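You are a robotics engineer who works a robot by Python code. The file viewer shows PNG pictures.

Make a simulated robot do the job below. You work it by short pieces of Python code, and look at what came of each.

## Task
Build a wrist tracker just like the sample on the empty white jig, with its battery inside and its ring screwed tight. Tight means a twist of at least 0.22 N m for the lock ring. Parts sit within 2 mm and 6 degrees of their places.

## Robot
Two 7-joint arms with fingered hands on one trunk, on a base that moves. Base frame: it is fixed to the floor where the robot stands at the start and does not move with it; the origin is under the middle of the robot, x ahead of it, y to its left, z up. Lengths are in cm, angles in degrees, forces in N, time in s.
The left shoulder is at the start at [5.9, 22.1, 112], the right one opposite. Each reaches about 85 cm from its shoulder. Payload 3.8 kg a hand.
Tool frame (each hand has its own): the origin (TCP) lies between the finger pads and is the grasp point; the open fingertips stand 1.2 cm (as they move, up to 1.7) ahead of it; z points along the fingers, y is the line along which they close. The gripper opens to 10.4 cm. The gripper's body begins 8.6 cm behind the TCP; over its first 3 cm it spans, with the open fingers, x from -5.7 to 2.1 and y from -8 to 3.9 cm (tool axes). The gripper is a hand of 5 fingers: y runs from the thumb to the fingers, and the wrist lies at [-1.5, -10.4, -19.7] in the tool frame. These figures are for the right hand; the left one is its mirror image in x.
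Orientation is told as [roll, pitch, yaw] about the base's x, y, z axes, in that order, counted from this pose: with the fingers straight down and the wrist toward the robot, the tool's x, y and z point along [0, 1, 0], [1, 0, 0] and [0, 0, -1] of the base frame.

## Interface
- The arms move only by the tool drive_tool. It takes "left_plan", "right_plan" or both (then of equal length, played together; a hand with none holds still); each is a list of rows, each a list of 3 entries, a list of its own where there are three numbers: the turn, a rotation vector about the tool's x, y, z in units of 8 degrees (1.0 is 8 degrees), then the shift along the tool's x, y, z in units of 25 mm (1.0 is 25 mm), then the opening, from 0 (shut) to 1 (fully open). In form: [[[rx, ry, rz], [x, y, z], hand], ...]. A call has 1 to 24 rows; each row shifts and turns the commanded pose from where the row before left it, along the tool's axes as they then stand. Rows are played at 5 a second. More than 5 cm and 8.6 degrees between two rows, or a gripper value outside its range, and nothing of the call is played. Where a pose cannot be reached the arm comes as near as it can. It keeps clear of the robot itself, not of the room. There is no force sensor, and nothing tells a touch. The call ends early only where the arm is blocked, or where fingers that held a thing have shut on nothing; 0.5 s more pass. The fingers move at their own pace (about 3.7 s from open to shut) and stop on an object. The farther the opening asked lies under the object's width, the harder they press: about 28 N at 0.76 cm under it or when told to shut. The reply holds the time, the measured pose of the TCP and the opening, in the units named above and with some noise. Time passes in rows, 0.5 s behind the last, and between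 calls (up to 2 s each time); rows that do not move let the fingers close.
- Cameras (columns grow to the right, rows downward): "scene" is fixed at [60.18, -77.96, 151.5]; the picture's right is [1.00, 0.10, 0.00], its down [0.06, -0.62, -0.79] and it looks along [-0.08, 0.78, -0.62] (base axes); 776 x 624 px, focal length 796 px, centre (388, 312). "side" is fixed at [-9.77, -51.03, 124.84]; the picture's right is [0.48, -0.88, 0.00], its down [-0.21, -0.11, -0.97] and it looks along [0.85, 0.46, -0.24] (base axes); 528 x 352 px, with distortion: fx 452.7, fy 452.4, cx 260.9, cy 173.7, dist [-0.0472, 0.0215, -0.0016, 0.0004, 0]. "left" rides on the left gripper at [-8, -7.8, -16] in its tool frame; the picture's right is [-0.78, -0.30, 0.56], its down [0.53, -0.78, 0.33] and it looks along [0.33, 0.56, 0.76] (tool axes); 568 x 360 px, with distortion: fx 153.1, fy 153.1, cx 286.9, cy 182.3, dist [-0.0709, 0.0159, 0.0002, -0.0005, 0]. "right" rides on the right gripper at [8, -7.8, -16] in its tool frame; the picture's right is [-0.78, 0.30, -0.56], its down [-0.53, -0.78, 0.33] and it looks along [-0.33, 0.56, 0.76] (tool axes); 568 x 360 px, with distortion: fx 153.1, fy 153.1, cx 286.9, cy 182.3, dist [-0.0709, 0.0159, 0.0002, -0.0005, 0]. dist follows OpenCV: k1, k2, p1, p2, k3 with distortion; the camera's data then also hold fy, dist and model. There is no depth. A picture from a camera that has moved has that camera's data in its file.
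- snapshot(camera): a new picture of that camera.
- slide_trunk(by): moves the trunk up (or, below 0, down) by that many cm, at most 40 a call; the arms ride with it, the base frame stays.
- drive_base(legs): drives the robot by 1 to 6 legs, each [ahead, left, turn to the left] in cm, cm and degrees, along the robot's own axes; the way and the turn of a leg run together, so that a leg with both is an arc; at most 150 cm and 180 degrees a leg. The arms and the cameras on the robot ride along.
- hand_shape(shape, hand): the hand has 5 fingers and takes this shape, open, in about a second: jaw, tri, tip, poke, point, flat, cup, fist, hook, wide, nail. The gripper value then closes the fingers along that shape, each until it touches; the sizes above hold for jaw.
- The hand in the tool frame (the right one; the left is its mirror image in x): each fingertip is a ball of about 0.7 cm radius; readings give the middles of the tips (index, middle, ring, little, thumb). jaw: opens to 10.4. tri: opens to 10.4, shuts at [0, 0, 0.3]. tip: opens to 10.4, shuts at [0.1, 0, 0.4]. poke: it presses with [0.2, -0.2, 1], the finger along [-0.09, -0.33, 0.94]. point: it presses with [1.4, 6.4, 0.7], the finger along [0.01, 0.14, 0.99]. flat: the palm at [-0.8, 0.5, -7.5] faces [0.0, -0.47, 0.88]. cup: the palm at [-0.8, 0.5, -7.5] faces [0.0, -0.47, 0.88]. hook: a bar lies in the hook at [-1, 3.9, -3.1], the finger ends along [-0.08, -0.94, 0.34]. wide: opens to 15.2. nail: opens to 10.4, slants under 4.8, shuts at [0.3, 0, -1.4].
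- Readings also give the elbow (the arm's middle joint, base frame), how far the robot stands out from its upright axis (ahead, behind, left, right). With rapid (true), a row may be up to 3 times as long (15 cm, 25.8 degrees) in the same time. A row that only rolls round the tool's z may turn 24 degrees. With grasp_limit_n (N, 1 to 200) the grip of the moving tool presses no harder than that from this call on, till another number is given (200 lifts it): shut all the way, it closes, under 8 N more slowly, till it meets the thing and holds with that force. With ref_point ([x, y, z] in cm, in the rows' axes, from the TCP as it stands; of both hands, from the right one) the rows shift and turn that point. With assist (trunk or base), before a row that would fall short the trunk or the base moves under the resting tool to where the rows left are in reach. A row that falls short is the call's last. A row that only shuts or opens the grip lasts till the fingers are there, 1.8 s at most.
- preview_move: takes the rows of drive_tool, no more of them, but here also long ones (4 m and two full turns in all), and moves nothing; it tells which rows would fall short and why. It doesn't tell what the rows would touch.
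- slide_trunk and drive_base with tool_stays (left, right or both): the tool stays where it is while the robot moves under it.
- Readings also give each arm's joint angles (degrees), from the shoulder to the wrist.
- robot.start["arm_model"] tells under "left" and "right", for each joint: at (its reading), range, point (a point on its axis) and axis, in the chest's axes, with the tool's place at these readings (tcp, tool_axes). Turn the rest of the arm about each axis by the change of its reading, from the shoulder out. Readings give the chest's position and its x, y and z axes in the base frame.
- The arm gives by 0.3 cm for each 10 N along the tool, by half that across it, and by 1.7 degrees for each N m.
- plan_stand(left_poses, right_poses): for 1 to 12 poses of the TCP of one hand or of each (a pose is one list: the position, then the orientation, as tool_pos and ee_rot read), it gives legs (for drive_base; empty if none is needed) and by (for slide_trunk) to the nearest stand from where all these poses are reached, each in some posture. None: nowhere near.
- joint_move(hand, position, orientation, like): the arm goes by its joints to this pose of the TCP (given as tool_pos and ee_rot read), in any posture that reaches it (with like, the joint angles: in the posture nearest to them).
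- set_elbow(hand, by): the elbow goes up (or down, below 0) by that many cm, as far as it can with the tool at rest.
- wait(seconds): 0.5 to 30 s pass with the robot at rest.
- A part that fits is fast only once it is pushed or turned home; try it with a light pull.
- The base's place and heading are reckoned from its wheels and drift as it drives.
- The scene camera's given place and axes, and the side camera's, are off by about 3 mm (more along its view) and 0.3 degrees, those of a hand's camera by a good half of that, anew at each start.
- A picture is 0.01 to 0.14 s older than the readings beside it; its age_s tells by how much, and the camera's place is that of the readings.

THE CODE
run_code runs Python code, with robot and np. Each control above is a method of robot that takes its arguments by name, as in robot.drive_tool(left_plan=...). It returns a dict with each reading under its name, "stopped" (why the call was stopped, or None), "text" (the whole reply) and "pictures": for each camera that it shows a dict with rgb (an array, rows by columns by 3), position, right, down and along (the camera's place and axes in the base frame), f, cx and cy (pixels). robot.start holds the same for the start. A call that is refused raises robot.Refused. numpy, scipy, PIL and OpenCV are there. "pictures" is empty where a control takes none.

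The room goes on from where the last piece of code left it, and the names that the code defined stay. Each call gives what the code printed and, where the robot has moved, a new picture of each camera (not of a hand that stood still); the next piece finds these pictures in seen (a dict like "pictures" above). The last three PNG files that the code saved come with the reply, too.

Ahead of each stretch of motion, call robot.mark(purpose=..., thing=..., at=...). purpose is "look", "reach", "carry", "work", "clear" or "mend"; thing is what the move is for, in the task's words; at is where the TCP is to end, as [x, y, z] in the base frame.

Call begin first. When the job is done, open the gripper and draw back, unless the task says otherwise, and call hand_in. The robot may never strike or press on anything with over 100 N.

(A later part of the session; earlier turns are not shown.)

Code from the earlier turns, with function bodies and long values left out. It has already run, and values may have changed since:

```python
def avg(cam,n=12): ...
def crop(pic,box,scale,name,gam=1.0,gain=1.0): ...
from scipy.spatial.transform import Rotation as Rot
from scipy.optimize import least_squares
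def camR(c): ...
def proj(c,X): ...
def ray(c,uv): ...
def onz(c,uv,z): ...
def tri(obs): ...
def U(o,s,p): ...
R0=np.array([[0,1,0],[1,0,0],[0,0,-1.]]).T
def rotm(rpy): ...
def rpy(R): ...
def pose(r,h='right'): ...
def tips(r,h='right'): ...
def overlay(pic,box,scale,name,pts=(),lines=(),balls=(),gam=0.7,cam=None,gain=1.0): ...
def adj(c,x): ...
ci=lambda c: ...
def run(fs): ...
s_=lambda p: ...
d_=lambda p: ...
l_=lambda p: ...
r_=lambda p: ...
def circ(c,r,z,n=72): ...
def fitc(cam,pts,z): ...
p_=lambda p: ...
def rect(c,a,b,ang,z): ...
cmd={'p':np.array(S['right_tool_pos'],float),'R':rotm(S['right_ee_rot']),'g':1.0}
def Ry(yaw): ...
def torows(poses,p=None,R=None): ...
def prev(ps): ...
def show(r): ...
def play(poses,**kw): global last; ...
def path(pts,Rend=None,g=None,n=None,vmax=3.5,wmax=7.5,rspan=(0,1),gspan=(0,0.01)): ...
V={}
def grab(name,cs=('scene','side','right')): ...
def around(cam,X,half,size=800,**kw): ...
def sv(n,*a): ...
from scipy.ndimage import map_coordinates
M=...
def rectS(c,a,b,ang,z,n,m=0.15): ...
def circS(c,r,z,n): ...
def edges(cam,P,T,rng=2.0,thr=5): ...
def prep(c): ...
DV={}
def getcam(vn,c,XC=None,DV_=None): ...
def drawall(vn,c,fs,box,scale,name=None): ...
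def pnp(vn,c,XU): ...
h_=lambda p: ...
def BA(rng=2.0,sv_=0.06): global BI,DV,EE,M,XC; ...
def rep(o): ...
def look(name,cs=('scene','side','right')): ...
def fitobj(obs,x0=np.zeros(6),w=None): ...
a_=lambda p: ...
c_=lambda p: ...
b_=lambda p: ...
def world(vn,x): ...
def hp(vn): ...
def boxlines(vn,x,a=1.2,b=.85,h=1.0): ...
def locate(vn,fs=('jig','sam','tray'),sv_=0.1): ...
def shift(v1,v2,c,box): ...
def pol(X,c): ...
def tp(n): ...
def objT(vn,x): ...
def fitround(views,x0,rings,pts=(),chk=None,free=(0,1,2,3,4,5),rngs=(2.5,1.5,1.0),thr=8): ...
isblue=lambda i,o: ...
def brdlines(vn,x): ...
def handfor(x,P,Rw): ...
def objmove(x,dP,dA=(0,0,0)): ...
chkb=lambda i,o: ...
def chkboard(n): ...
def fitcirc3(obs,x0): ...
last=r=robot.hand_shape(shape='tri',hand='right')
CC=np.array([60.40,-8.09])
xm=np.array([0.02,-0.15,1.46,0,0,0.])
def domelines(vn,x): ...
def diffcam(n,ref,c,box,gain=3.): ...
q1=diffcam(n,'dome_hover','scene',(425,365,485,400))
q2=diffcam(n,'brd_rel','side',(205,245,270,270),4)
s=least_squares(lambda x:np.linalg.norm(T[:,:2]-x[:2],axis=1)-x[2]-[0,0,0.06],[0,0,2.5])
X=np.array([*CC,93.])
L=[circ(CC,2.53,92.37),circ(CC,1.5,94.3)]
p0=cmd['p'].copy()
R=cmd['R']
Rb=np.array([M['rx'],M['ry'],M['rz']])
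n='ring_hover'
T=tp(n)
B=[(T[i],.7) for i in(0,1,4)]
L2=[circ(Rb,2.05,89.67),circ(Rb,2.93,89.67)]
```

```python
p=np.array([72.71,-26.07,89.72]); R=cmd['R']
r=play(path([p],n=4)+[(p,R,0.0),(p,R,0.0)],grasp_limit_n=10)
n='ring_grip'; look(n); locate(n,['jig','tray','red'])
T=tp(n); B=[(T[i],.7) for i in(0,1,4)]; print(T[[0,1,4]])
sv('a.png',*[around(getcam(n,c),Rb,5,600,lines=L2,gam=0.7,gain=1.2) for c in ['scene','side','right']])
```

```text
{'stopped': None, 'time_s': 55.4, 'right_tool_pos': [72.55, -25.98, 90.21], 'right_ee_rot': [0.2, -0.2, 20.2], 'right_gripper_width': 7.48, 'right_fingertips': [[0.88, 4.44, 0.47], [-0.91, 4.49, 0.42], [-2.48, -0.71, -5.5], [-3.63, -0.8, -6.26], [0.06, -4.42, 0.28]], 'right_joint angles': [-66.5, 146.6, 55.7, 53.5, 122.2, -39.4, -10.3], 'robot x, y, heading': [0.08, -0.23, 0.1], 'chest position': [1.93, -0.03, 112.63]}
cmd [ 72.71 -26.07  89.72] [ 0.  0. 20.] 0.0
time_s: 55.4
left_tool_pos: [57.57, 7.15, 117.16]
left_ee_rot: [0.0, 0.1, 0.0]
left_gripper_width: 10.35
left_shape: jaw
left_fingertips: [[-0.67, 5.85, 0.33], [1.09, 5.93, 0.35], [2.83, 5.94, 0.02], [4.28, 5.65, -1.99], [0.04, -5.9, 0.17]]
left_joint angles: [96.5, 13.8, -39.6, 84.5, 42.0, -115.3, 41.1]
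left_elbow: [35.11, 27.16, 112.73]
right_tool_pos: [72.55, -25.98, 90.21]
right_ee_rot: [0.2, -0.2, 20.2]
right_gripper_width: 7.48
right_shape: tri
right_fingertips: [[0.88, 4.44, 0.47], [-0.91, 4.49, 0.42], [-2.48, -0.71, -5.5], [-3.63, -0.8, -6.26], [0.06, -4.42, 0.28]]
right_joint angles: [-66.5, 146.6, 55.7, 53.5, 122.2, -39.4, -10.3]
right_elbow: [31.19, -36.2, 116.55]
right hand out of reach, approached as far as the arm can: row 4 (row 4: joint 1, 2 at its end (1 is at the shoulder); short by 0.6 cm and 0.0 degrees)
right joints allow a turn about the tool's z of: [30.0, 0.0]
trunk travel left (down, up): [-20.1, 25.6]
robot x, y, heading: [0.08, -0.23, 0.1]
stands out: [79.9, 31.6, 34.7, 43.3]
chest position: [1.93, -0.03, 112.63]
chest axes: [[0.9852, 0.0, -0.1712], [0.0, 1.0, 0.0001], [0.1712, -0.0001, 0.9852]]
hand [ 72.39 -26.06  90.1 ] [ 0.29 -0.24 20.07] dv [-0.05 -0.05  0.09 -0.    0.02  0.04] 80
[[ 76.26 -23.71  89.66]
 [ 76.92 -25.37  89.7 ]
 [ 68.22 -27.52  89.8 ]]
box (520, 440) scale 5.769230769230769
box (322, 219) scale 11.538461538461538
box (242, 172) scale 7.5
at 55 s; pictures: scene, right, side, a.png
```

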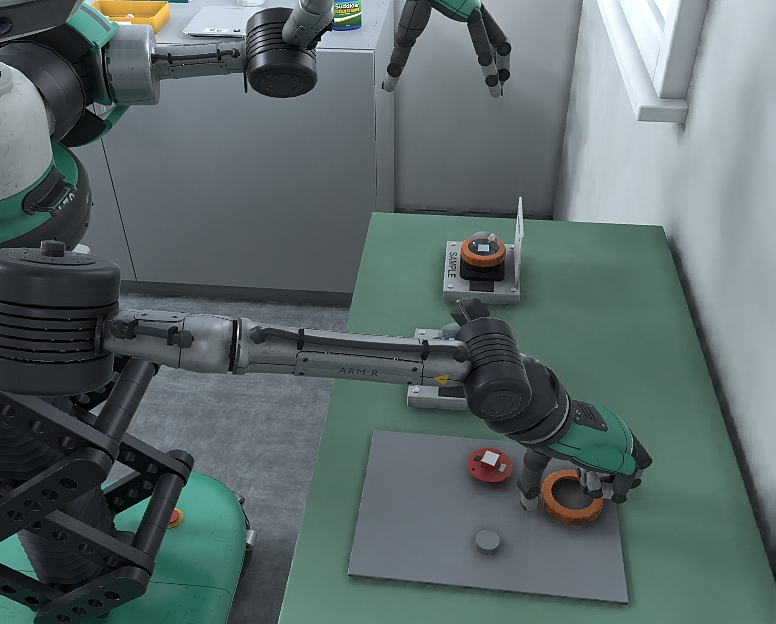

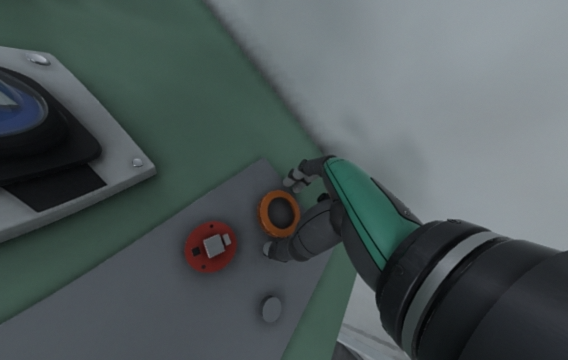

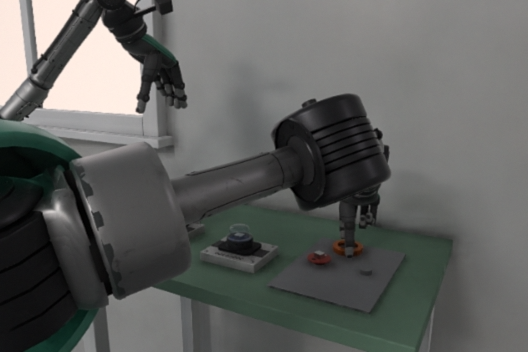

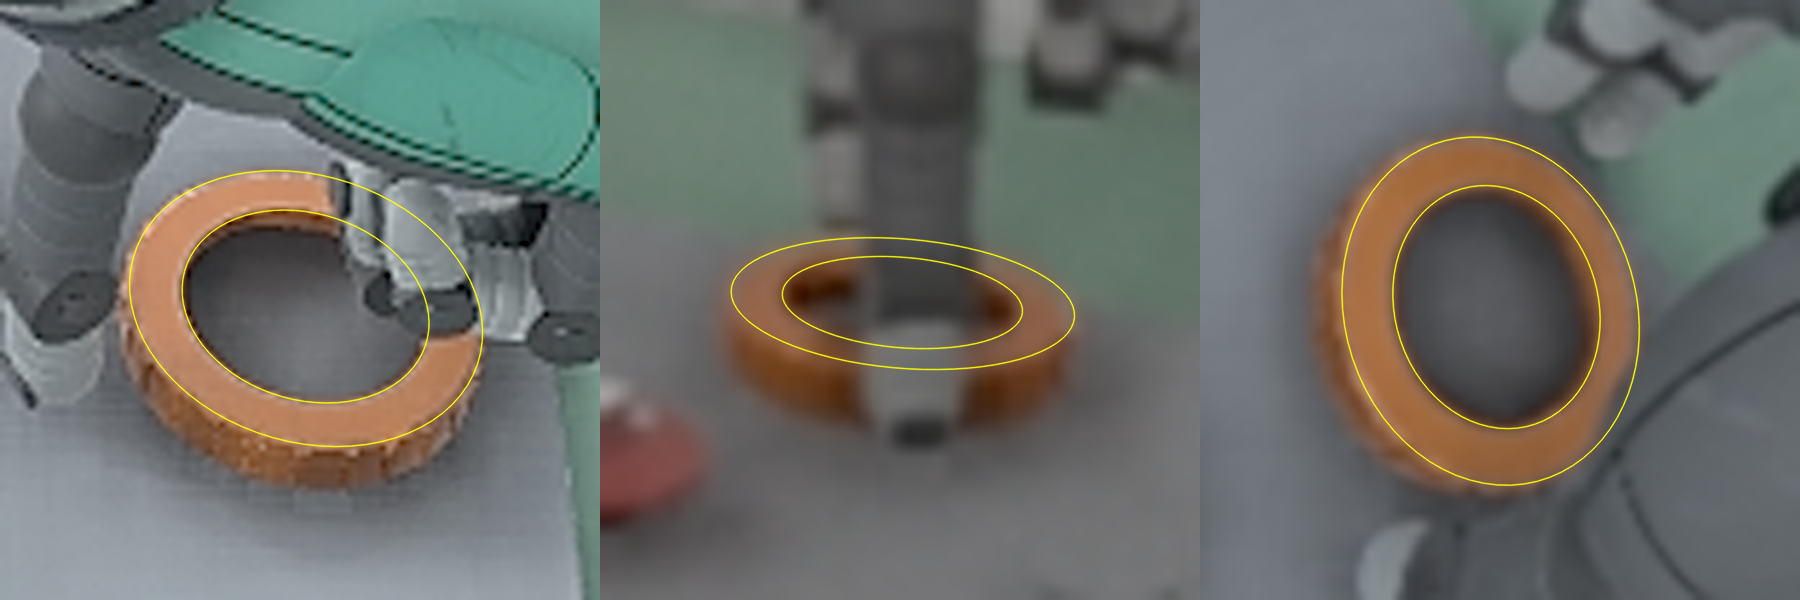

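```python
KEY='right fingertips at the last pose, as now bent (base frame)'
def synccmd(N=10):
    """find the commanded pose from previews (nothing moves)"""
    T=np.array(last['right_fingertips']); rng=np.random.default_rng(0); obs=[]
    for i in range(N):
        sh=np.zeros(3) if i==0 else rng.normal(size=3)*[6,6,3]-[0,0,8]
        r=robot.preview_move(right_plan=[[[0,0,0],[float(a) for a in sh/2.5],float(cmd['g'])]]); obs.append((sh,np.array(r[KEY])))
    p,R=pose(last)
    f=lambda x:np.concatenate([(p+x[:3]+(T+sh)@(Rot.from_rotvec(x[3:]).as_matrix()@R).T-Q).ravel() for sh,Q in obs])
    s=least_squares(f,np.zeros(6)); return p+s.x[:3],Rot.from_rotvec(s.x[3:]).as_matrix()@R,s.fun.std()
cmd['g']=0.72
p,R,e=synccmd(); print(p,rpy(R),e)
cmd['p'],cmd['R']=p,R
for y in [10,15,20,24,28,32,36]:
    r=prev([((72.68,-26.05,89.7),y)]); print(y,r['text'].split('\n')[0][:330])
```

```text
[ 72.53 -26.09  90.26] [ 0.09 -0.28 20.11] 0.04334331314827909
10 every row is in reach
15 every row is in reach
20 every row is in reach
24 right hand would fall short: row 1 (row 1: joint 1, 2 at its end (1 is at the shoulder); short by 0.5 cm and 3.0 degrees; another posture of the arm reaches the last pose; with assist the robot looks for a place from which the rows are in reach)
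28 right hand would fall short: row 1 (row 1: joint 1, 2 at its end (1 is at the shoulder); short by 0.5 cm and 6.0 degrees; another posture of the arm reaches the last pose; with assist the robot looks for a place from which the rows are in reach)
32 right hand would fall short: row 1 (row 1: joint 1, 2 at its end (1 is at the shoulder); short by 0.6 cm and 9.0 degrees; another posture of the arm reaches the last pose; with assist the robot looks for a place from which the rows are in reach)
36 right hand would fall short: row 1 (row 1: joint 1, 2 at its end (1 is at the shoulder); short by 0.6 cm and 14.0 degrees; another posture of the arm reaches the last pose; with assist the robot looks for a place from which the rows are in reach)
at 55 s; pictures: scene, side
```

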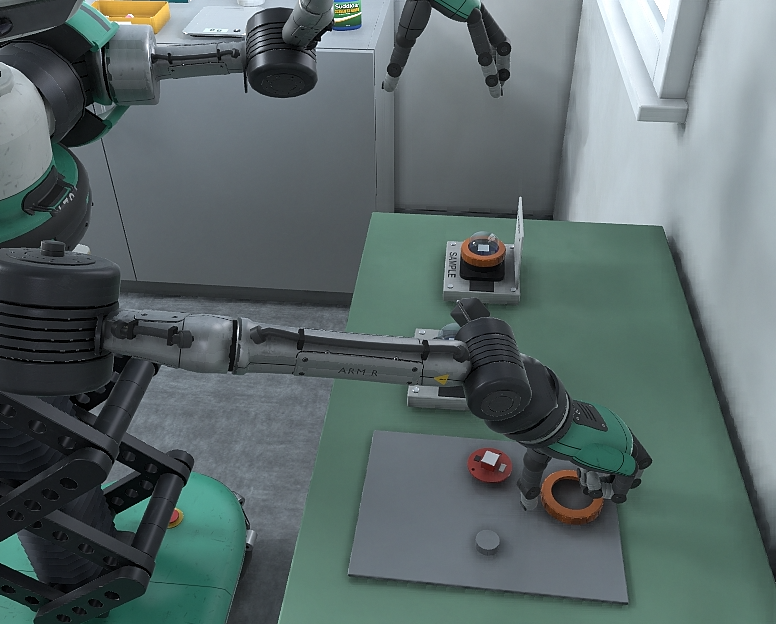

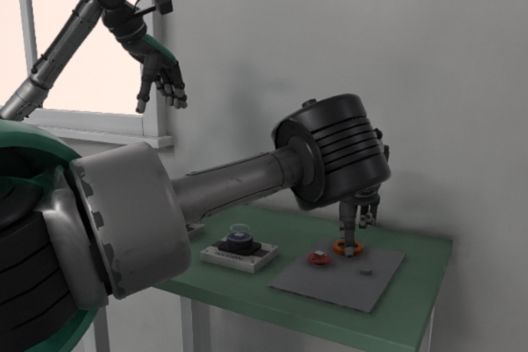

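```python
p=np.array([72.70,-26.07,89.76]); R=Ry(13)
robot.mark(purpose='reach',thing='lock ring',at=[float(a) for a in p])
r=play(path([p],R,n=3)+[(p,R,0.0),(p,R,0.0)],grasp_limit_n=10)
n='ring_grip'; look(n); DV.pop((n,'right'),None); locate(n,['jig','tray','red'])
T=tp(n); B=[(T[i],.7) for i in(0,1,4)]; print(T[[0,1,4]])
sv('a.png',*[around(getcam(n,c),Rb,5,600,lines=L2,gam=0.7,gain=1.2) for c in ['scene','side','right']])
base=[((72.7,-26,95),13),((60.4,-8.1,97),40)]
ys=[60,70,75,80,85,90,100]; r=prev(base+[((60.4,-8.1,93),y) for y in ys]); print(r['text'].split('\n')[0][:400])
ys=[20,0,-5,-10,-20,-30,-45]; r=prev(base+[((60.4,-8.1,93),y) for y in ys]); print(r['text'].split('\n')[0][:400])
```

```text
{'stopped': None, 'time_s': 58.2, 'right_tool_pos': [72.63, -26.07, 89.71], 'right_ee_rot': [-0.1, -0.1, 13.0], 'right_gripper_width': 5.2, 'right_fingertips': [[0.88, 3.22, 0.37], [-0.78, 3.25, 0.36], [-2.35, -0.68, -6.12], [-3.56, -0.78, -6.71], [0.01, -3.58, 0.35]], 'right_joint angles': [-66.4, 146.7, 55.7, 56.2, 111.9, -38.4, 4.9], 'robot x, y, heading': [0.08, -0.23, 0.1], 'chest position': [1.92, -0.03, 112.66]}
cmd [ 72.7  -26.07  89.76] [ 0.  0. 13.] 0.0
hand [ 72.55 -26.04  89.57] [ 0.08  0.06 12.81] dv [ 0.01  0.03  0.06  0.   -0.01  0.  ] 77
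[[ 75.49 -24.47  89.2 ]
 [ 75.89 -26.08  89.21]
 [ 69.05 -26.82  89.22]]
box (520, 440) scale 5.769230769230769
box (322, 219) scale 11.538461538461538
box (242, 171) scale 7.317073170731708
right hand would fall short: row 6, 7, 8, 9 (row 6: joint 1, 2 at its end (1 is at the shoulder); short by 0.2 cm and 5.0 degrees; another posture of the arm reaches the last pose; with assist the robot looks for a place from which the rows are in reach)
right hand would fall short: row 6, 7, 8, 9 (row 6: joint 1, 2 at its end (1 is at the shoulder); short by 0.2 cm and 6.0 degrees; another posture of the arm reaches the last pose; with assist the robot looks for a place from which the rows are in reach)
at 58 s; pictures: scene, right, side, a.png
```

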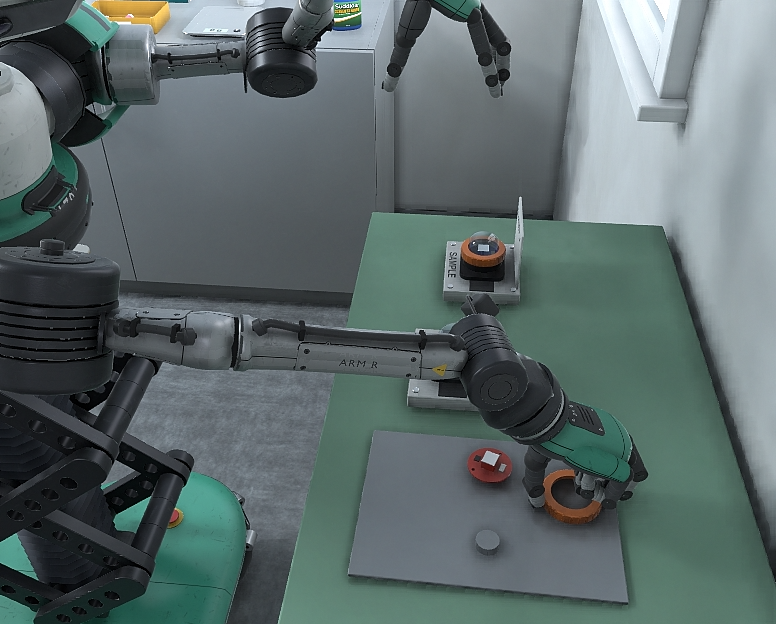

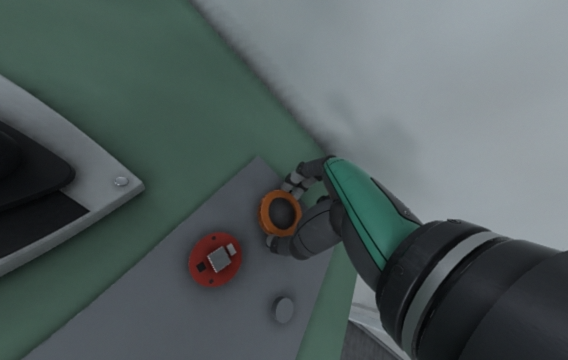

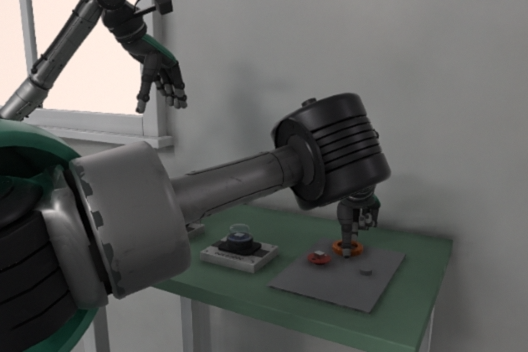

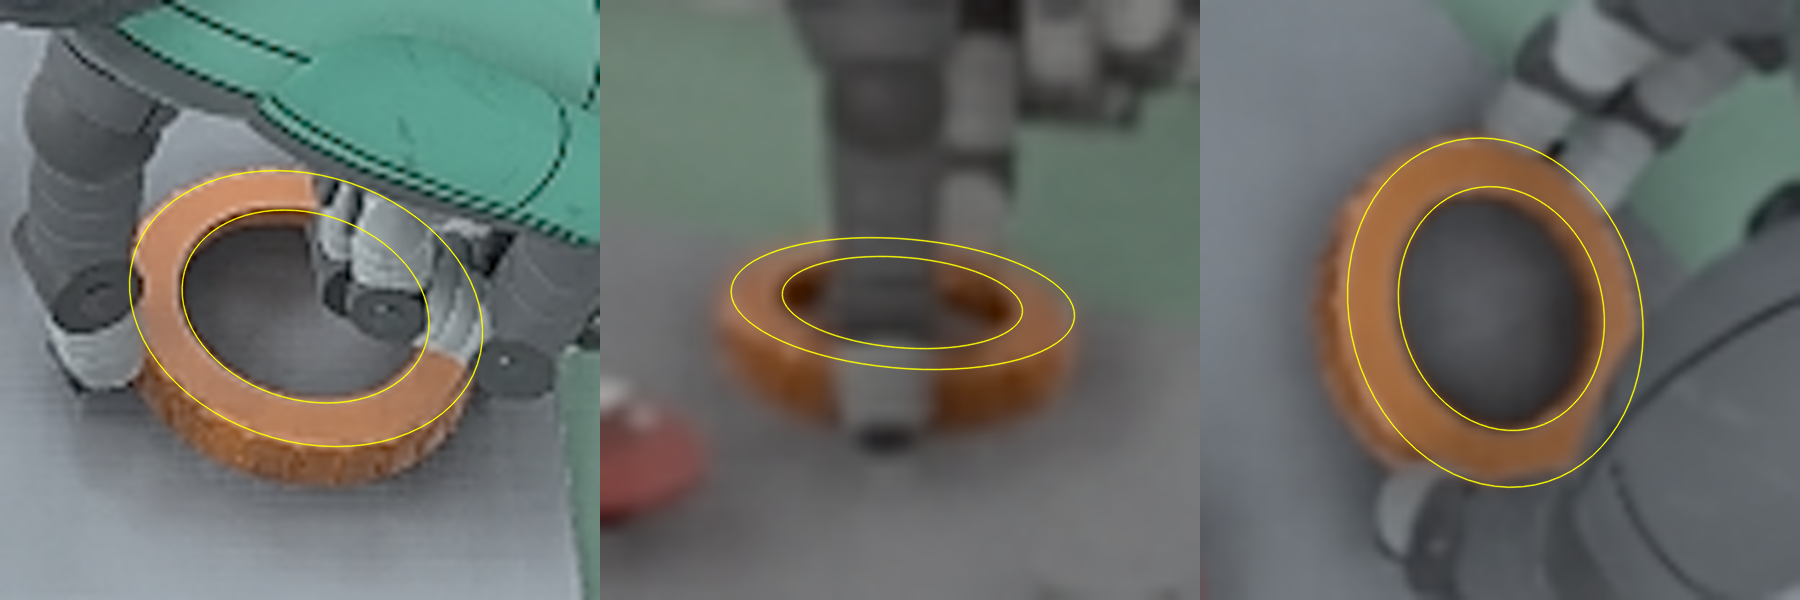

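```python
xr=np.array([0.06,-0.03,-0.1,0,0,0.])
p,R=handfor(xr,[*CC,96.2],Ry(70)); p=p+[0.03,0.0,0.08]
P=path([(72.7,-26.07,97),(71,-24,100),(p[0]+0.5,p[1]-1,100),p],R,vmax=3.0,rspan=(0.2,1))
print(len(P),robot.preview_move(right_plan=torows(P))['text'].split('\n')[0])
robot.mark(purpose='carry',thing='lock ring',at=[float(p[0]),float(p[1]),93.3])
r=play(P)
n='ring_over'; look(n); locate(n)
isor=lambda i,o:(i[0]-i[2])>25 and (o[0]-o[2])<20
RR=[(3.0,0.05,1.25,False),(2.05,0,0.3,True)]
def ringlines(vn,x):
    p,R=objT(vn,x); f=lambda Q:p+Q@R.T
    return [f(circ((0,0),2.05,0)),f(circ((0,0),2.95,0)),f(circ((0,0),3.0,1.25))]
xr=fitround([(n,c) for c in ['scene','side','right']],xr,RR,[],isor,free=(0,1,2,3,4)); print(world(n,xr))
X=hp(n)[0]
sv('a.png',*[around(getcam(n,c),X-[0,0,1.5],5,600,lines=ringlines(n,xr),gam=0.6,gain=1.1) for c in ['scene','side','right']])
```

```text
15 every row is in reach
{'stopped': None, 'time_s': 61.7, 'right_tool_pos': [60.57, -8.11, 96.02], 'right_ee_rot': [0.2, 0.2, 69.9], 'right_gripper_width': 5.16, 'right_fingertips': [[0.88, 3.22, 0.37], [-0.78, 3.25, 0.36], [-2.47, -0.51, -6.55], [-3.7, -0.54, -7.09], [0.01, -3.58, 0.35]], 'right_joint angles': [-63.8, 145.7, 70.5, 75.4, 128.9, -53.9, -40.7], 'robot x, y, heading': [0.08, -0.23, 0.1], 'chest position': [2.03, 0.02, 112.89]}
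cmd [60.5  -8.08 96.18] [ 0.  0. 70.] 0.0
hand [60.32 -8.13 95.97] [ 0.19  0.28 69.9 ] dv [-0.02  0.12 -0.04 -0.05  0.01 -0.06] 84
[ 0.02 -0.02  0.05  1.58  0.99  0.  ] ([('ring_over', 'scene', 24, 0.39), ('ring_over', 'scene', 27, 0.19), ('ring_over', 'side', 28, 0.26), ('ring_over', 'side', 6, 0.3), ('ring_over', 'right', 41, 0.27), ('ring_over', 'right', 57, 0.2)], array([], dtype=float64))
(array([60.3 , -8.14, 95.92]), array([ 1.18,  1.86, 69.92]))
box (410, 286) scale 6.666666666666667
box (212, 199) scale 11.11111111111111
box (238, 175) scale 7.6923076923076925
at 62 s; pictures: scene, right, side, a.png
```

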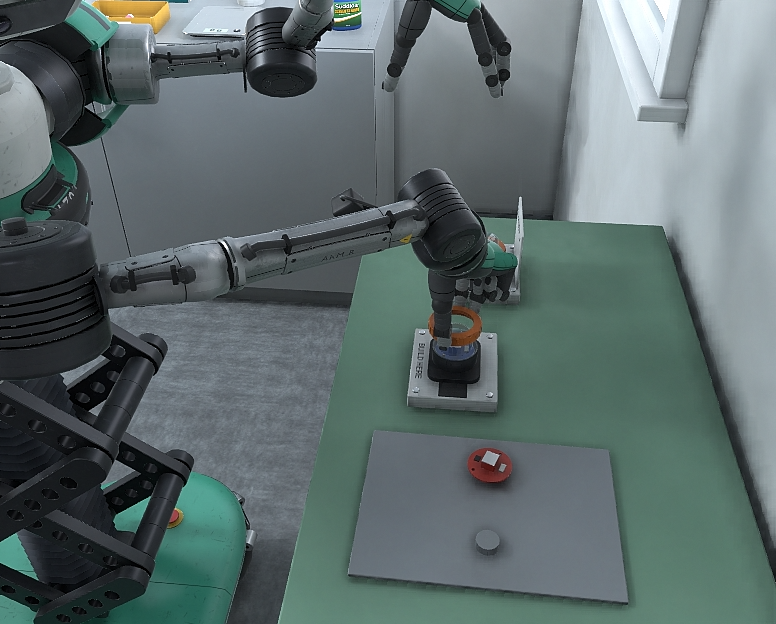

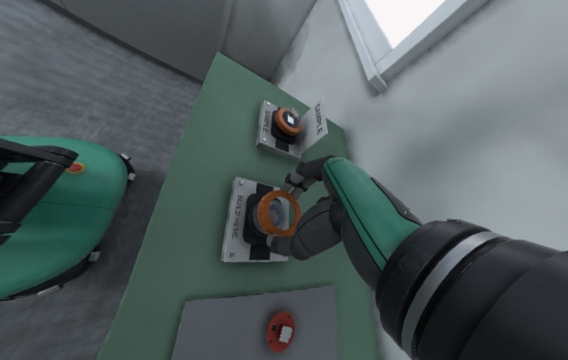

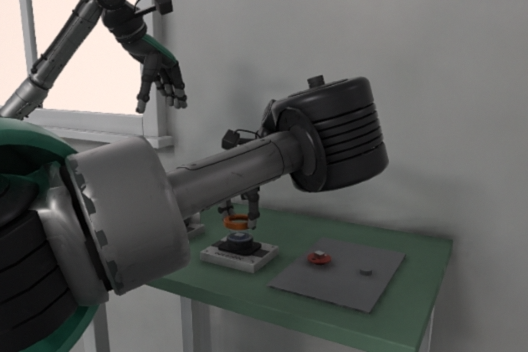

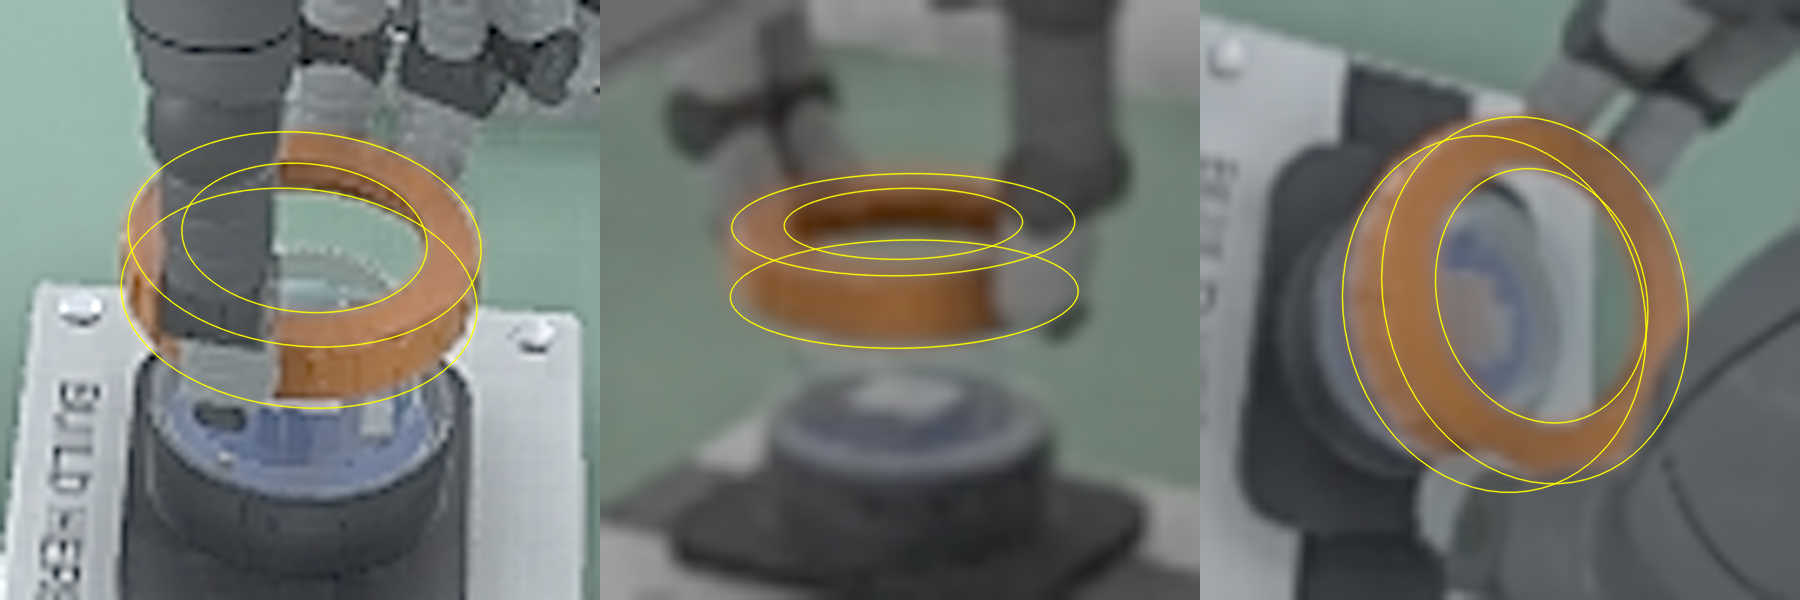

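```python
RR=[(2.93,0.03,1.18,False),(2.05,0,0.28,True)]
xr=fitround([(n,c) for c in ['scene','side','right']],xr,RR,[],isor,free=(0,1,2,3,4)); print(world(n,xr))
def fitworld(views,P0,free=(0,1,2,3,4)):
    global hp
    h0=hp; hp=lambda vn:(np.array(P0,float),R0)
    try: x=fitround(views,np.zeros(6),RR,[],isor,free=free); w=world(None,x)
    finally: hp=h0
    return w
print('sample',fitworld([('start','scene'),('start','side'),('ring_over','right'),('dome_over','right')],[M['sx'],M['sy'],92.83]))
print('tray',fitworld([('start','scene'),('start','side'),('ring_hover','right')],Rb))
```

```text
[0.04 0.01 0.07 0.72 0.8  0.  ] ([('ring_over', 'scene', 42, 0.38), ('ring_over', 'scene', 28, 0.22), ('ring_over', 'side', 28, 0.19), ('ring_over', 'side', 9, 0.11), ('ring_over', 'right', 45, 0.21), ('ring_over', 'right', 57, 0.15)], array([], dtype=float64))
(array([60.29, -8.11, 95.9 ]), array([ 0.99,  1.  , 69.9 ]))
[-0.01  0.03 -0.02 -0.97  0.02  0.  ] ([('start', 'scene', 36, 0.23), ('start', 'scene', 38, 0.14), ('start', 'side', 44, 0.16), ('start', 'side', 26, 0.13), ('ring_over', 'right', 42, 0.35), ('ring_over', 'right', 38, 0.23), ('dome_over', 'right', 47, 0.27), ('dome_over', 'right', 32, 0.49)], array([], dtype=float64))
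sample (array([63.54, 11.86, 92.85]), array([ 0.02, -0.97, -0.  ]))
[ 0.    0.01  0.02  0.39 -0.61  0.  ] ([('start', 'scene', 56, 0.25), ('start', 'scene', 56, 0.19), ('start', 'side', 46, 0.13), ('start', 'side', 21, 0.26), ('ring_hover', 'right', 51, 0.21), ('ring_hover', 'right', 52, 0.1)], array([], dtype=float64))
tray (array([ 72.55, -26.03,  89.66]), array([-0.61,  0.39, -0.  ]))
at 62 s; pictures: none, as the robot has not moved
```

```python
R=Ry(70)@Rot.from_rotvec([-0.9,-0.9,0],degrees=True).as_matrix()
p=cmd['p']+[0.1,0.02,-2.2]
r=play(path([cmd['p']+[0.1,0.02,-0.3],p],R,n=5))
def chkring(n,img=True):
    look(n); locate(n)
    x=fitround([(n,c) for c in ['scene','side','right']],xr,RR,[],isor,free=(0,1,2,3,4)); print('ring',world(n,x))
    if img: sv('a.png',*[around(getcam(n,c),[*CC,93],4.5,600,lines=ringlines(n,x)[:1],gam=0.6,gain=1.1) for c in ['scene','side','right']])
    return x
x=chkring('ring_2')
```

```text
{'stopped': None, 'time_s': 63.1, 'right_tool_pos': [60.7, -8.04, 93.98], 'right_ee_rot': [-0.7, -0.6, 69.9], 'right_gripper_width': 5.16, 'right_fingertips': [[0.88, 3.22, 0.37], [-0.78, 3.25, 0.36], [-2.47, -0.51, -6.55], [-3.7, -0.54, -7.09], [0.01, -3.58, 0.35]], 'right_joint angles': [-65.9, 145.1, 70.0, 76.4, 128.1, -50.4, -41.9], 'robot x, y, heading': [0.08, -0.23, 0.1], 'chest position': [2.04, 0.02, 112.89]}
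cmd [60.6  -8.06 93.98] [-0.9  -0.9  70.01] 0.0
hand [60.65 -8.06 93.75] [-0.67 -0.81 69.84] dv [-0.06 -0.02 -0.02 -0.   -0.04  0.02] 71
[ 0.12 -0.05 -0.09  1.31  1.44  0.  ] ([('ring_2', 'scene', 39, 0.27), ('ring_2', 'scene', 24, 0.21), ('ring_2', 'side', 19, 0.2), ('ring_2', 'side', 23, 0.3), ('ring_2', 'right', 45, 0.18), ('ring_2', 'right', 37, 0.08)], array([], dtype=float64))
ring (array([60.52, -8.07, 93.84]), array([ 0.78,  0.49, 69.84]))
box (415, 301) scale 7.5
box (215, 209) scale 12.5
box (242, 177) scale 8.333333333333334
at 63 s; pictures: scene, right, side, a.png
```

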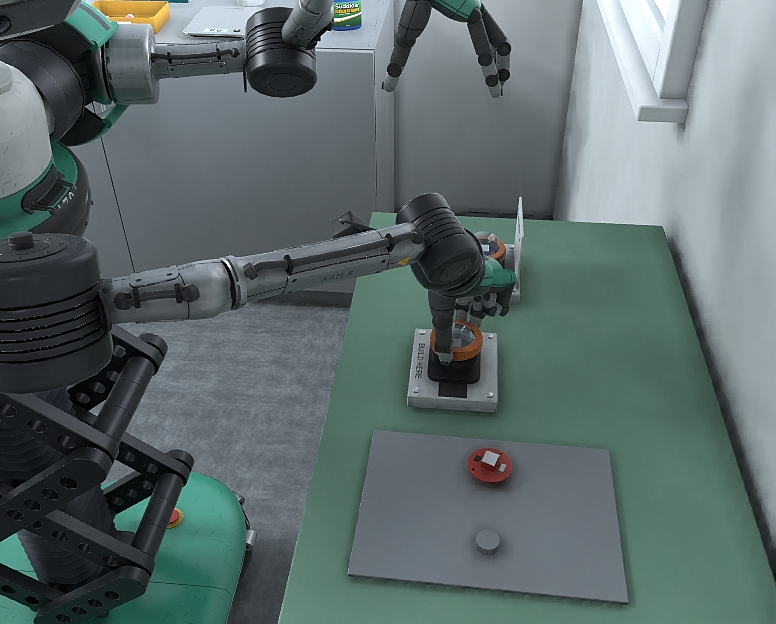

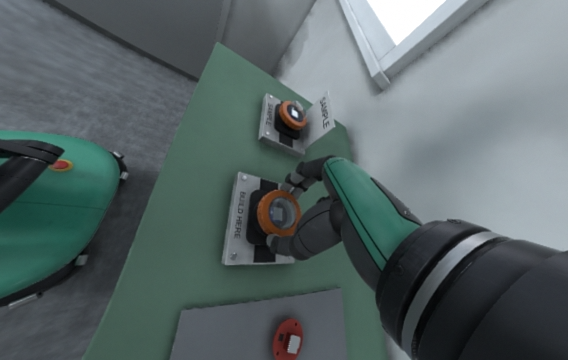

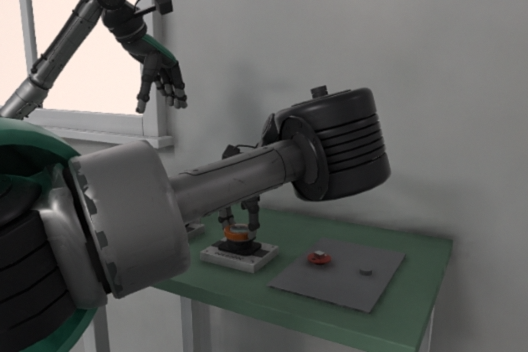

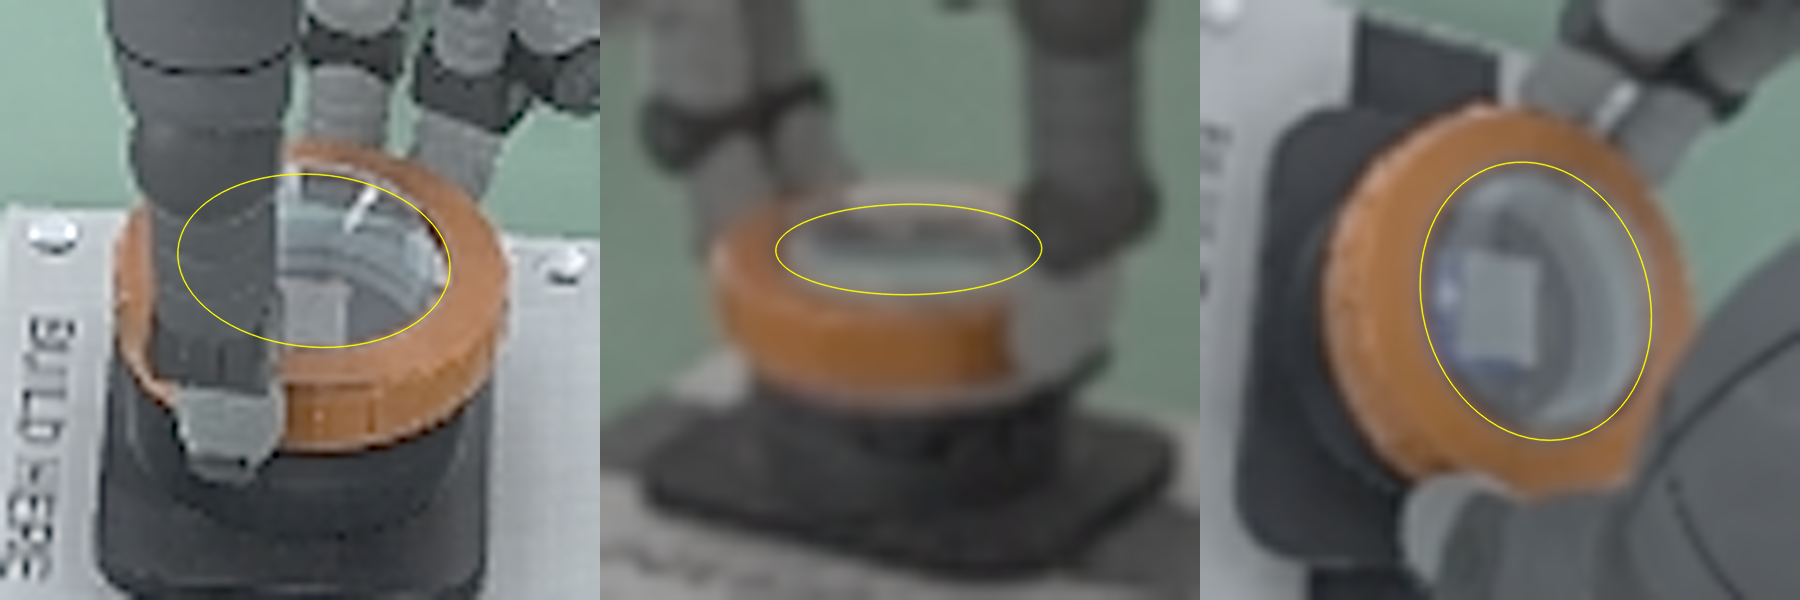

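```python
p0=cmd['p']+[-0.1,-0.01,0]; R=cmd['R']
r=play([(p0-[0,0,d],R,0) for d in (0.1,0.3,0.5,0.7)])
x=chkring('ring_3'); print(shift('ring_2','ring_3','scene',(425,290,470,320)))
```

```text
{'stopped': None, 'time_s': 64.0, 'right_tool_pos': [60.65, -8.04, 93.38], 'right_ee_rot': [-0.8, -0.9, 69.8], 'right_gripper_width': 5.15, 'right_fingertips': [[0.88, 3.22, 0.37], [-0.78, 3.25, 0.36], [-2.47, -0.51, -6.55], [-3.7, -0.54, -7.09], [0.01, -3.58, 0.35]], 'right_joint angles': [-66.3, 145.1, 69.8, 76.7, 127.9, -49.7, -41.9], 'robot x, y, heading': [0.08, -0.23, 0.1], 'chest position': [2.01, -0.01, 112.89]}
cmd [60.5  -8.07 93.28] [-0.9  -0.9  70.01] 0
hand [60.43 -8.03 93.23] [-0.75 -0.86 69.75] dv [-0.09  0.02  0.02 -0.04 -0.02 -0.03] 89
[ 0.01 -0.05 -0.02  1.52  1.57  0.  ] ([('ring_3', 'scene', 30, 0.13), ('ring_3', 'scene', 21, 0.21), ('ring_3', 'side', 27, 0.15), ('ring_3', 'side', 22, 0.09), ('ring_3', 'right', 33, 0.09), ('ring_3', 'right', 29, 0.07)], array([], dtype=float64))
ring (array([60.4 , -8.07, 93.25]), array([ 0.82,  0.66, 69.75]))
box (415, 301) scale 7.5
box (215, 209) scale 12.5
box (245, 176) scale 8.108108108108109
[-0.91  4.26]
at 64 s; pictures: scene, right, side, a.png
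```

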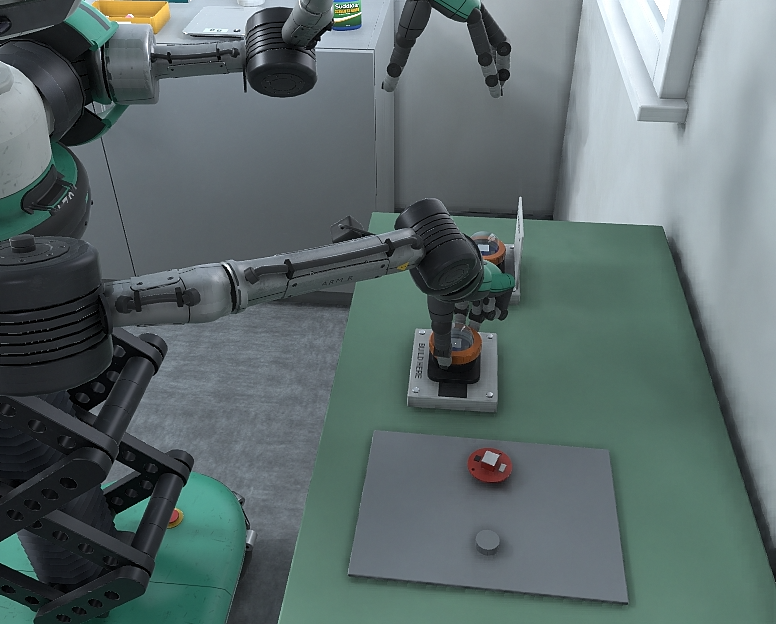

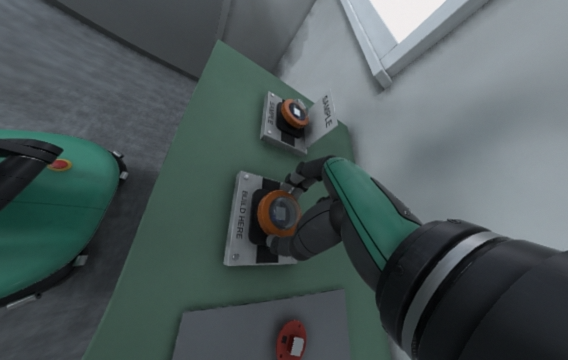

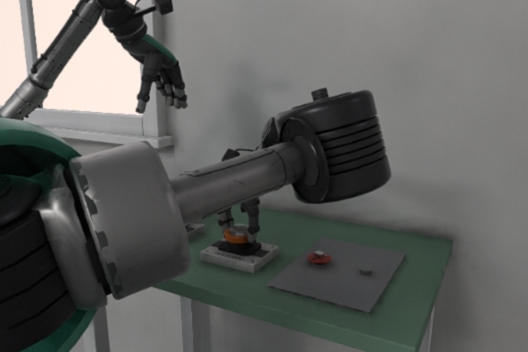

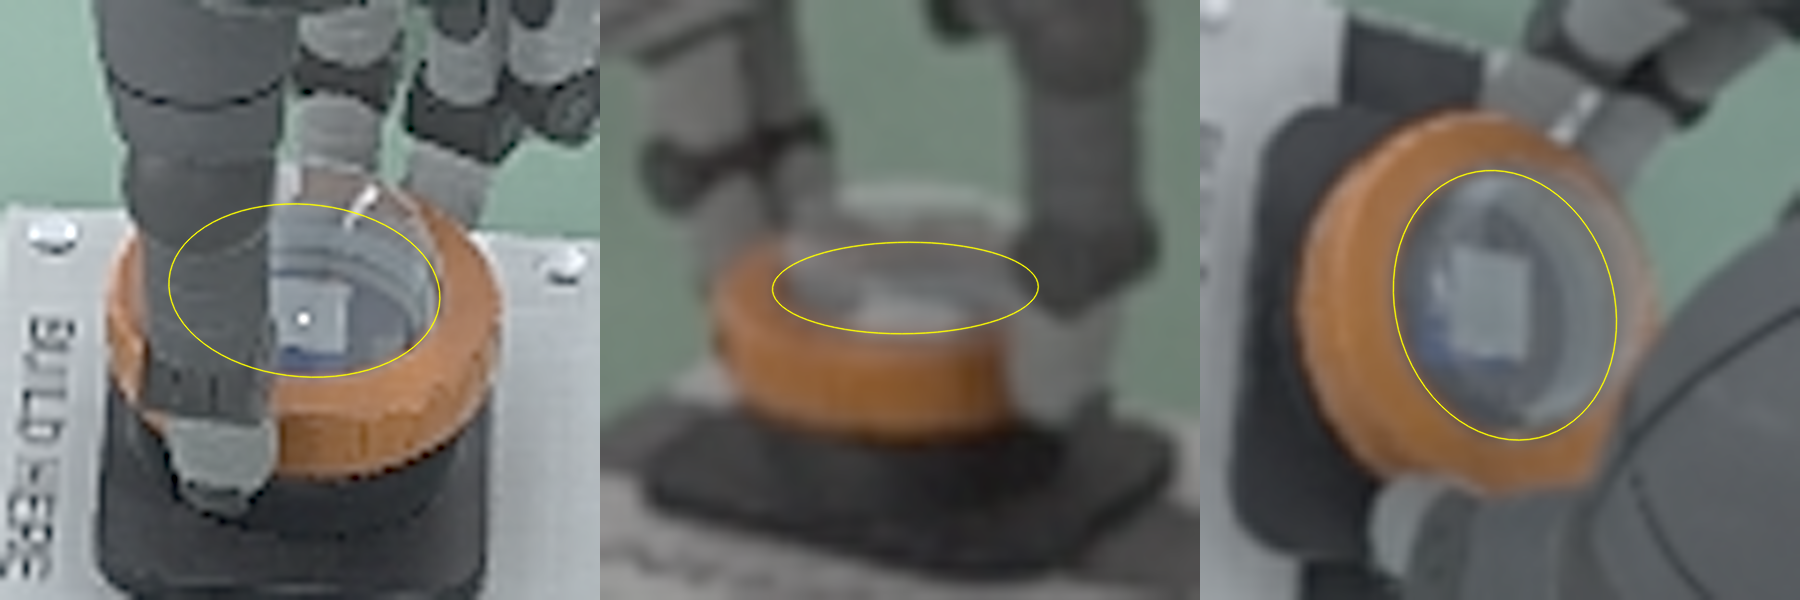

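```python
TL=Rot.from_rotvec([-0.9,-0.9,0],degrees=True).as_matrix()
def ringpose(yaw,z,c=(0.03,-0.04)):
    R=Ry(yaw)@TL; return np.array([60.46,-8.1,z])-R@np.array([*c,0]),R
def stroke(y0,y1,z0,z1,g,step=8.3):
    d=abs(y1-y0); n=int(np.ceil(d/step))+1; w=np.ones(n); w[0]=w[-1]=0.55; e=np.cumsum(w)/w.sum()
    return [(*ringpose(y0+(y1-y0)*a,z0+(z1-z0)*a),g) for a in e]
robot.mark(purpose='work',thing='lock ring',at=[60.5,-8.13,93.05])
r=play([(*ringpose(70,93.13),0)]+stroke(70,-1,93.13,93.05,0))
x=chkring('ring_4')
```

```text
{'stopped': None, 'time_s': 66.6, 'right_tool_pos': [60.56, -8.15, 93.19], 'right_ee_rot': [-0.8, -1.1, -1.1], 'right_gripper_width': 5.16, 'right_fingertips': [[0.79, 3.21, 0.44], [-0.89, 3.18, 0.45], [-2.48, -0.4, -6.54], [-3.7, -0.54, -7.09], [-0.1, -3.57, 0.28]], 'right_joint angles': [-65.6, 146.6, 73.3, 96.4, 64.4, -65.6, 72.4], 'robot x, y, heading': [0.08, -0.23, 0.1], 'chest position': [1.98, -0.07, 112.74]}
cmd [60.5  -8.13 93.05] [-0.9  -0.9  -0.99] 0
hand [60.47 -8.16 93.09] [-0.66 -1.02 -1.13] dv [ 0.05  0.15  0.02  0.03 -0.08 -0.03] 87
[-0.04 -0.08 -0.23  2.01  1.07  0.  ] ([('ring_4', 'scene', 35, 0.19), ('ring_4', 'scene', 33, 0.21), ('ring_4', 'side', 24, 0.34), ('ring_4', 'side', 12, 0.19), ('ring_4', 'right', 36, 0.17), ('ring_4', 'right', 33, 0.08)], array([], dtype=float64))
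ring (array([60.39, -8.19, 93.32]), array([ 0.41,  0.98, -1.14]))
box (415, 301) scale 7.5
box (215, 209) scale 12.5
box (245, 176) scale 8.108108108108109
at 67 s; pictures: scene, right, side, a.png
```

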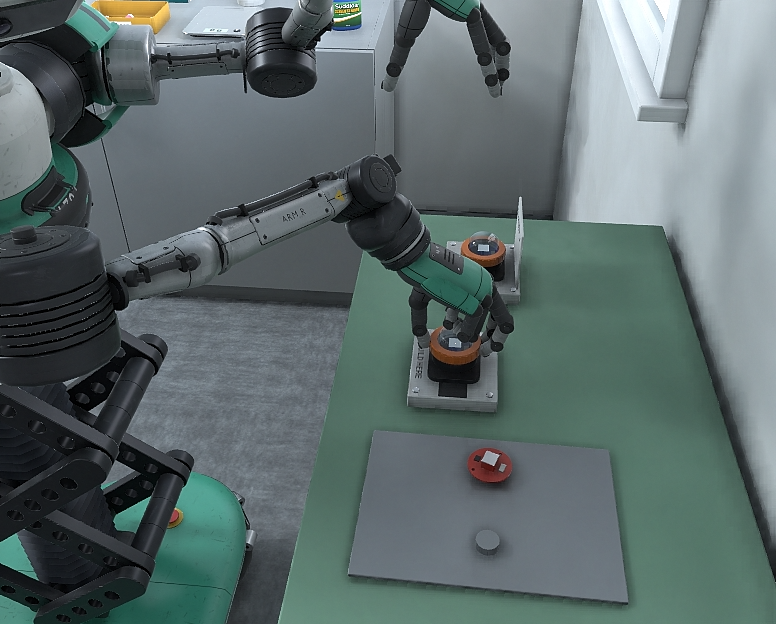

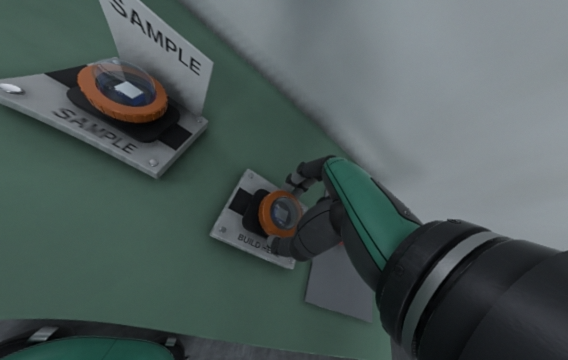

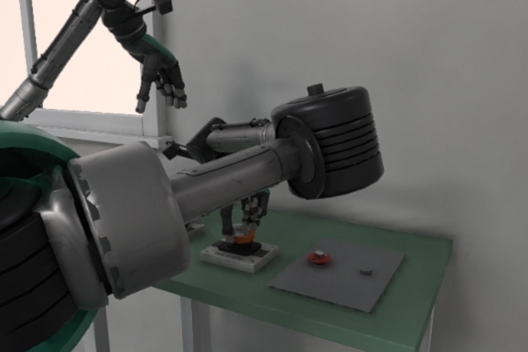

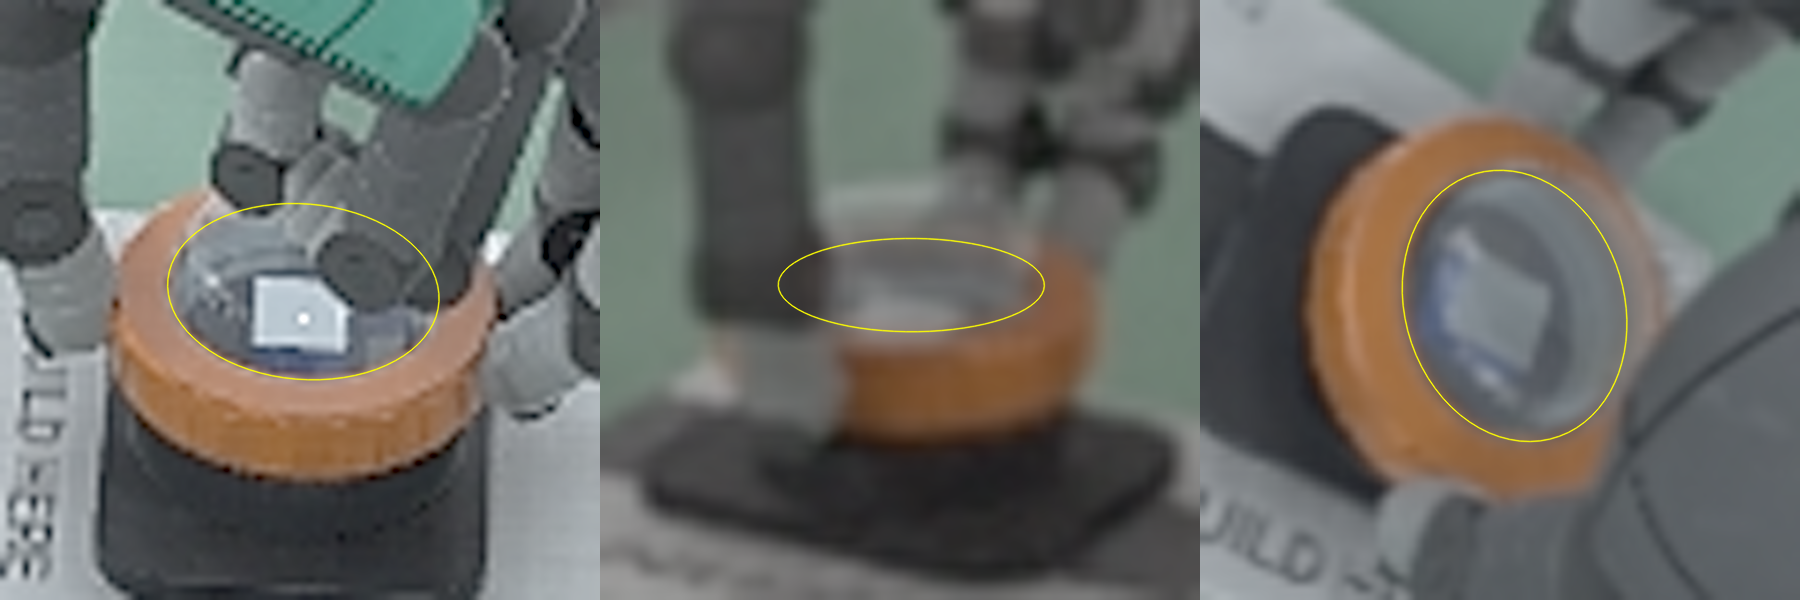

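```python
def ringz(vn,C=None,z0=92.0):
    """height of the ring's lower edge, taking it as centred on the case"""
    C=CC if C is None else C; out=[]
    for c,(a0,a1) in [('scene',(-95,-50)),('side',(-160,-125))]:
        cam=getcam(vn,c); t=np.radians(np.linspace(a0,a1,40)); zs=np.arange(z0-0.9,z0+0.55,0.02)
        P=np.stack([C[0]+2.93*np.cos(t)[None]+0*zs[:,None],C[1]+2.93*np.sin(t)[None]+0*zs[:,None],zs[:,None]+0*t[None]],-1); u=proj(cam,P)-0.5
        pr=map_coordinates(cam['spl'][0],[u[...,1],u[...,0]],order=3,prefilter=False).mean(1)+map_coordinates(cam['spl'][1],[u[...,1],u[...,0]],order=3,prefilter=False).mean(1)
        g=np.gradient(pr); w=np.clip(g-0.5*g.max(),0,None); out.append((w*zs).sum()/w.sum())
    return np.round(out,3).tolist()
for k in ['ring_2','ring_3','ring_4']: print(k,ringz(k,z0=92.5 if k=='ring_2' else 92.0))
print('sample',ringz('start',np.array([M['sx'],M['sy']]),91.7))
```

```text
ring_2 [92.59, 92.405]
ring_3 [92.076, 92.079]
ring_4 [92.019, 92.03]
sample [91.65, 91.585]
at 67 s; pictures: none, as the robot has not moved
```

```python
def roll(p,y0,y1,g,step):
    d=abs(y1-y0); n=int(np.ceil(d/step))+1; w=np.ones(n); w[0]=w[-1]=0.5; e=np.cumsum(w)/w.sum()
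    return [(p,Ry(y0+(y1-y0)*a),g) for a in e]
def brief(r): 
    T=np.array(r['right_fingertips']); print('t',r['time_s'],r['right_tool_pos'],r['right_ee_rot'],r['right_gripper_width'],T[[0,1,4]].tolist(),'twist lag',round((T[0,0]+T[1,0])/2-T[4,0],2))
show=brief
K=[4]
def cycle(z,y1=-1,first=False,**kw):
    p=np.array([60.47,-8.09,z]); y0=rpy(cmd['R'])[2]
    robot.mark(purpose='work',thing='lock ring',at=[float(a) for a in p])
    P=[(cmd['p'],cmd['R'],0.68),(p,Ry(y0+7),0.68)]+roll(p,y0+7,71,0.68,16)+[(p,Ry(71),0.0)]+roll(p,71,y1,0.0,12)
    r=play(P,**kw); K[0]+=1; n='ring_%d'%K[0]; look(n); z=ringz(n,z0=91.9); print(n,z); return z
cycle(93.13)
sv('a.png',*[around(getcam('ring_5',c),[*CC,93],4.5,600,gam=0.6,gain=1.1) for c in ['scene','side','right']])
```

```text
t 72.5 [60.64, -8.08, 92.97] [0.1, 0.0, -1.3] 5.13 [[0.93, 3.25, 0.39], [-0.91, 3.1, 0.44], [-0.08, -3.76, 0.27]] twist lag 0.09
ring_5 [92.0, 91.981]
box (415, 301) scale 7.5
box (215, 209) scale 12.5
box (245, 176) scale 8.108108108108109
at 72 s; pictures: scene, side, a.png
```

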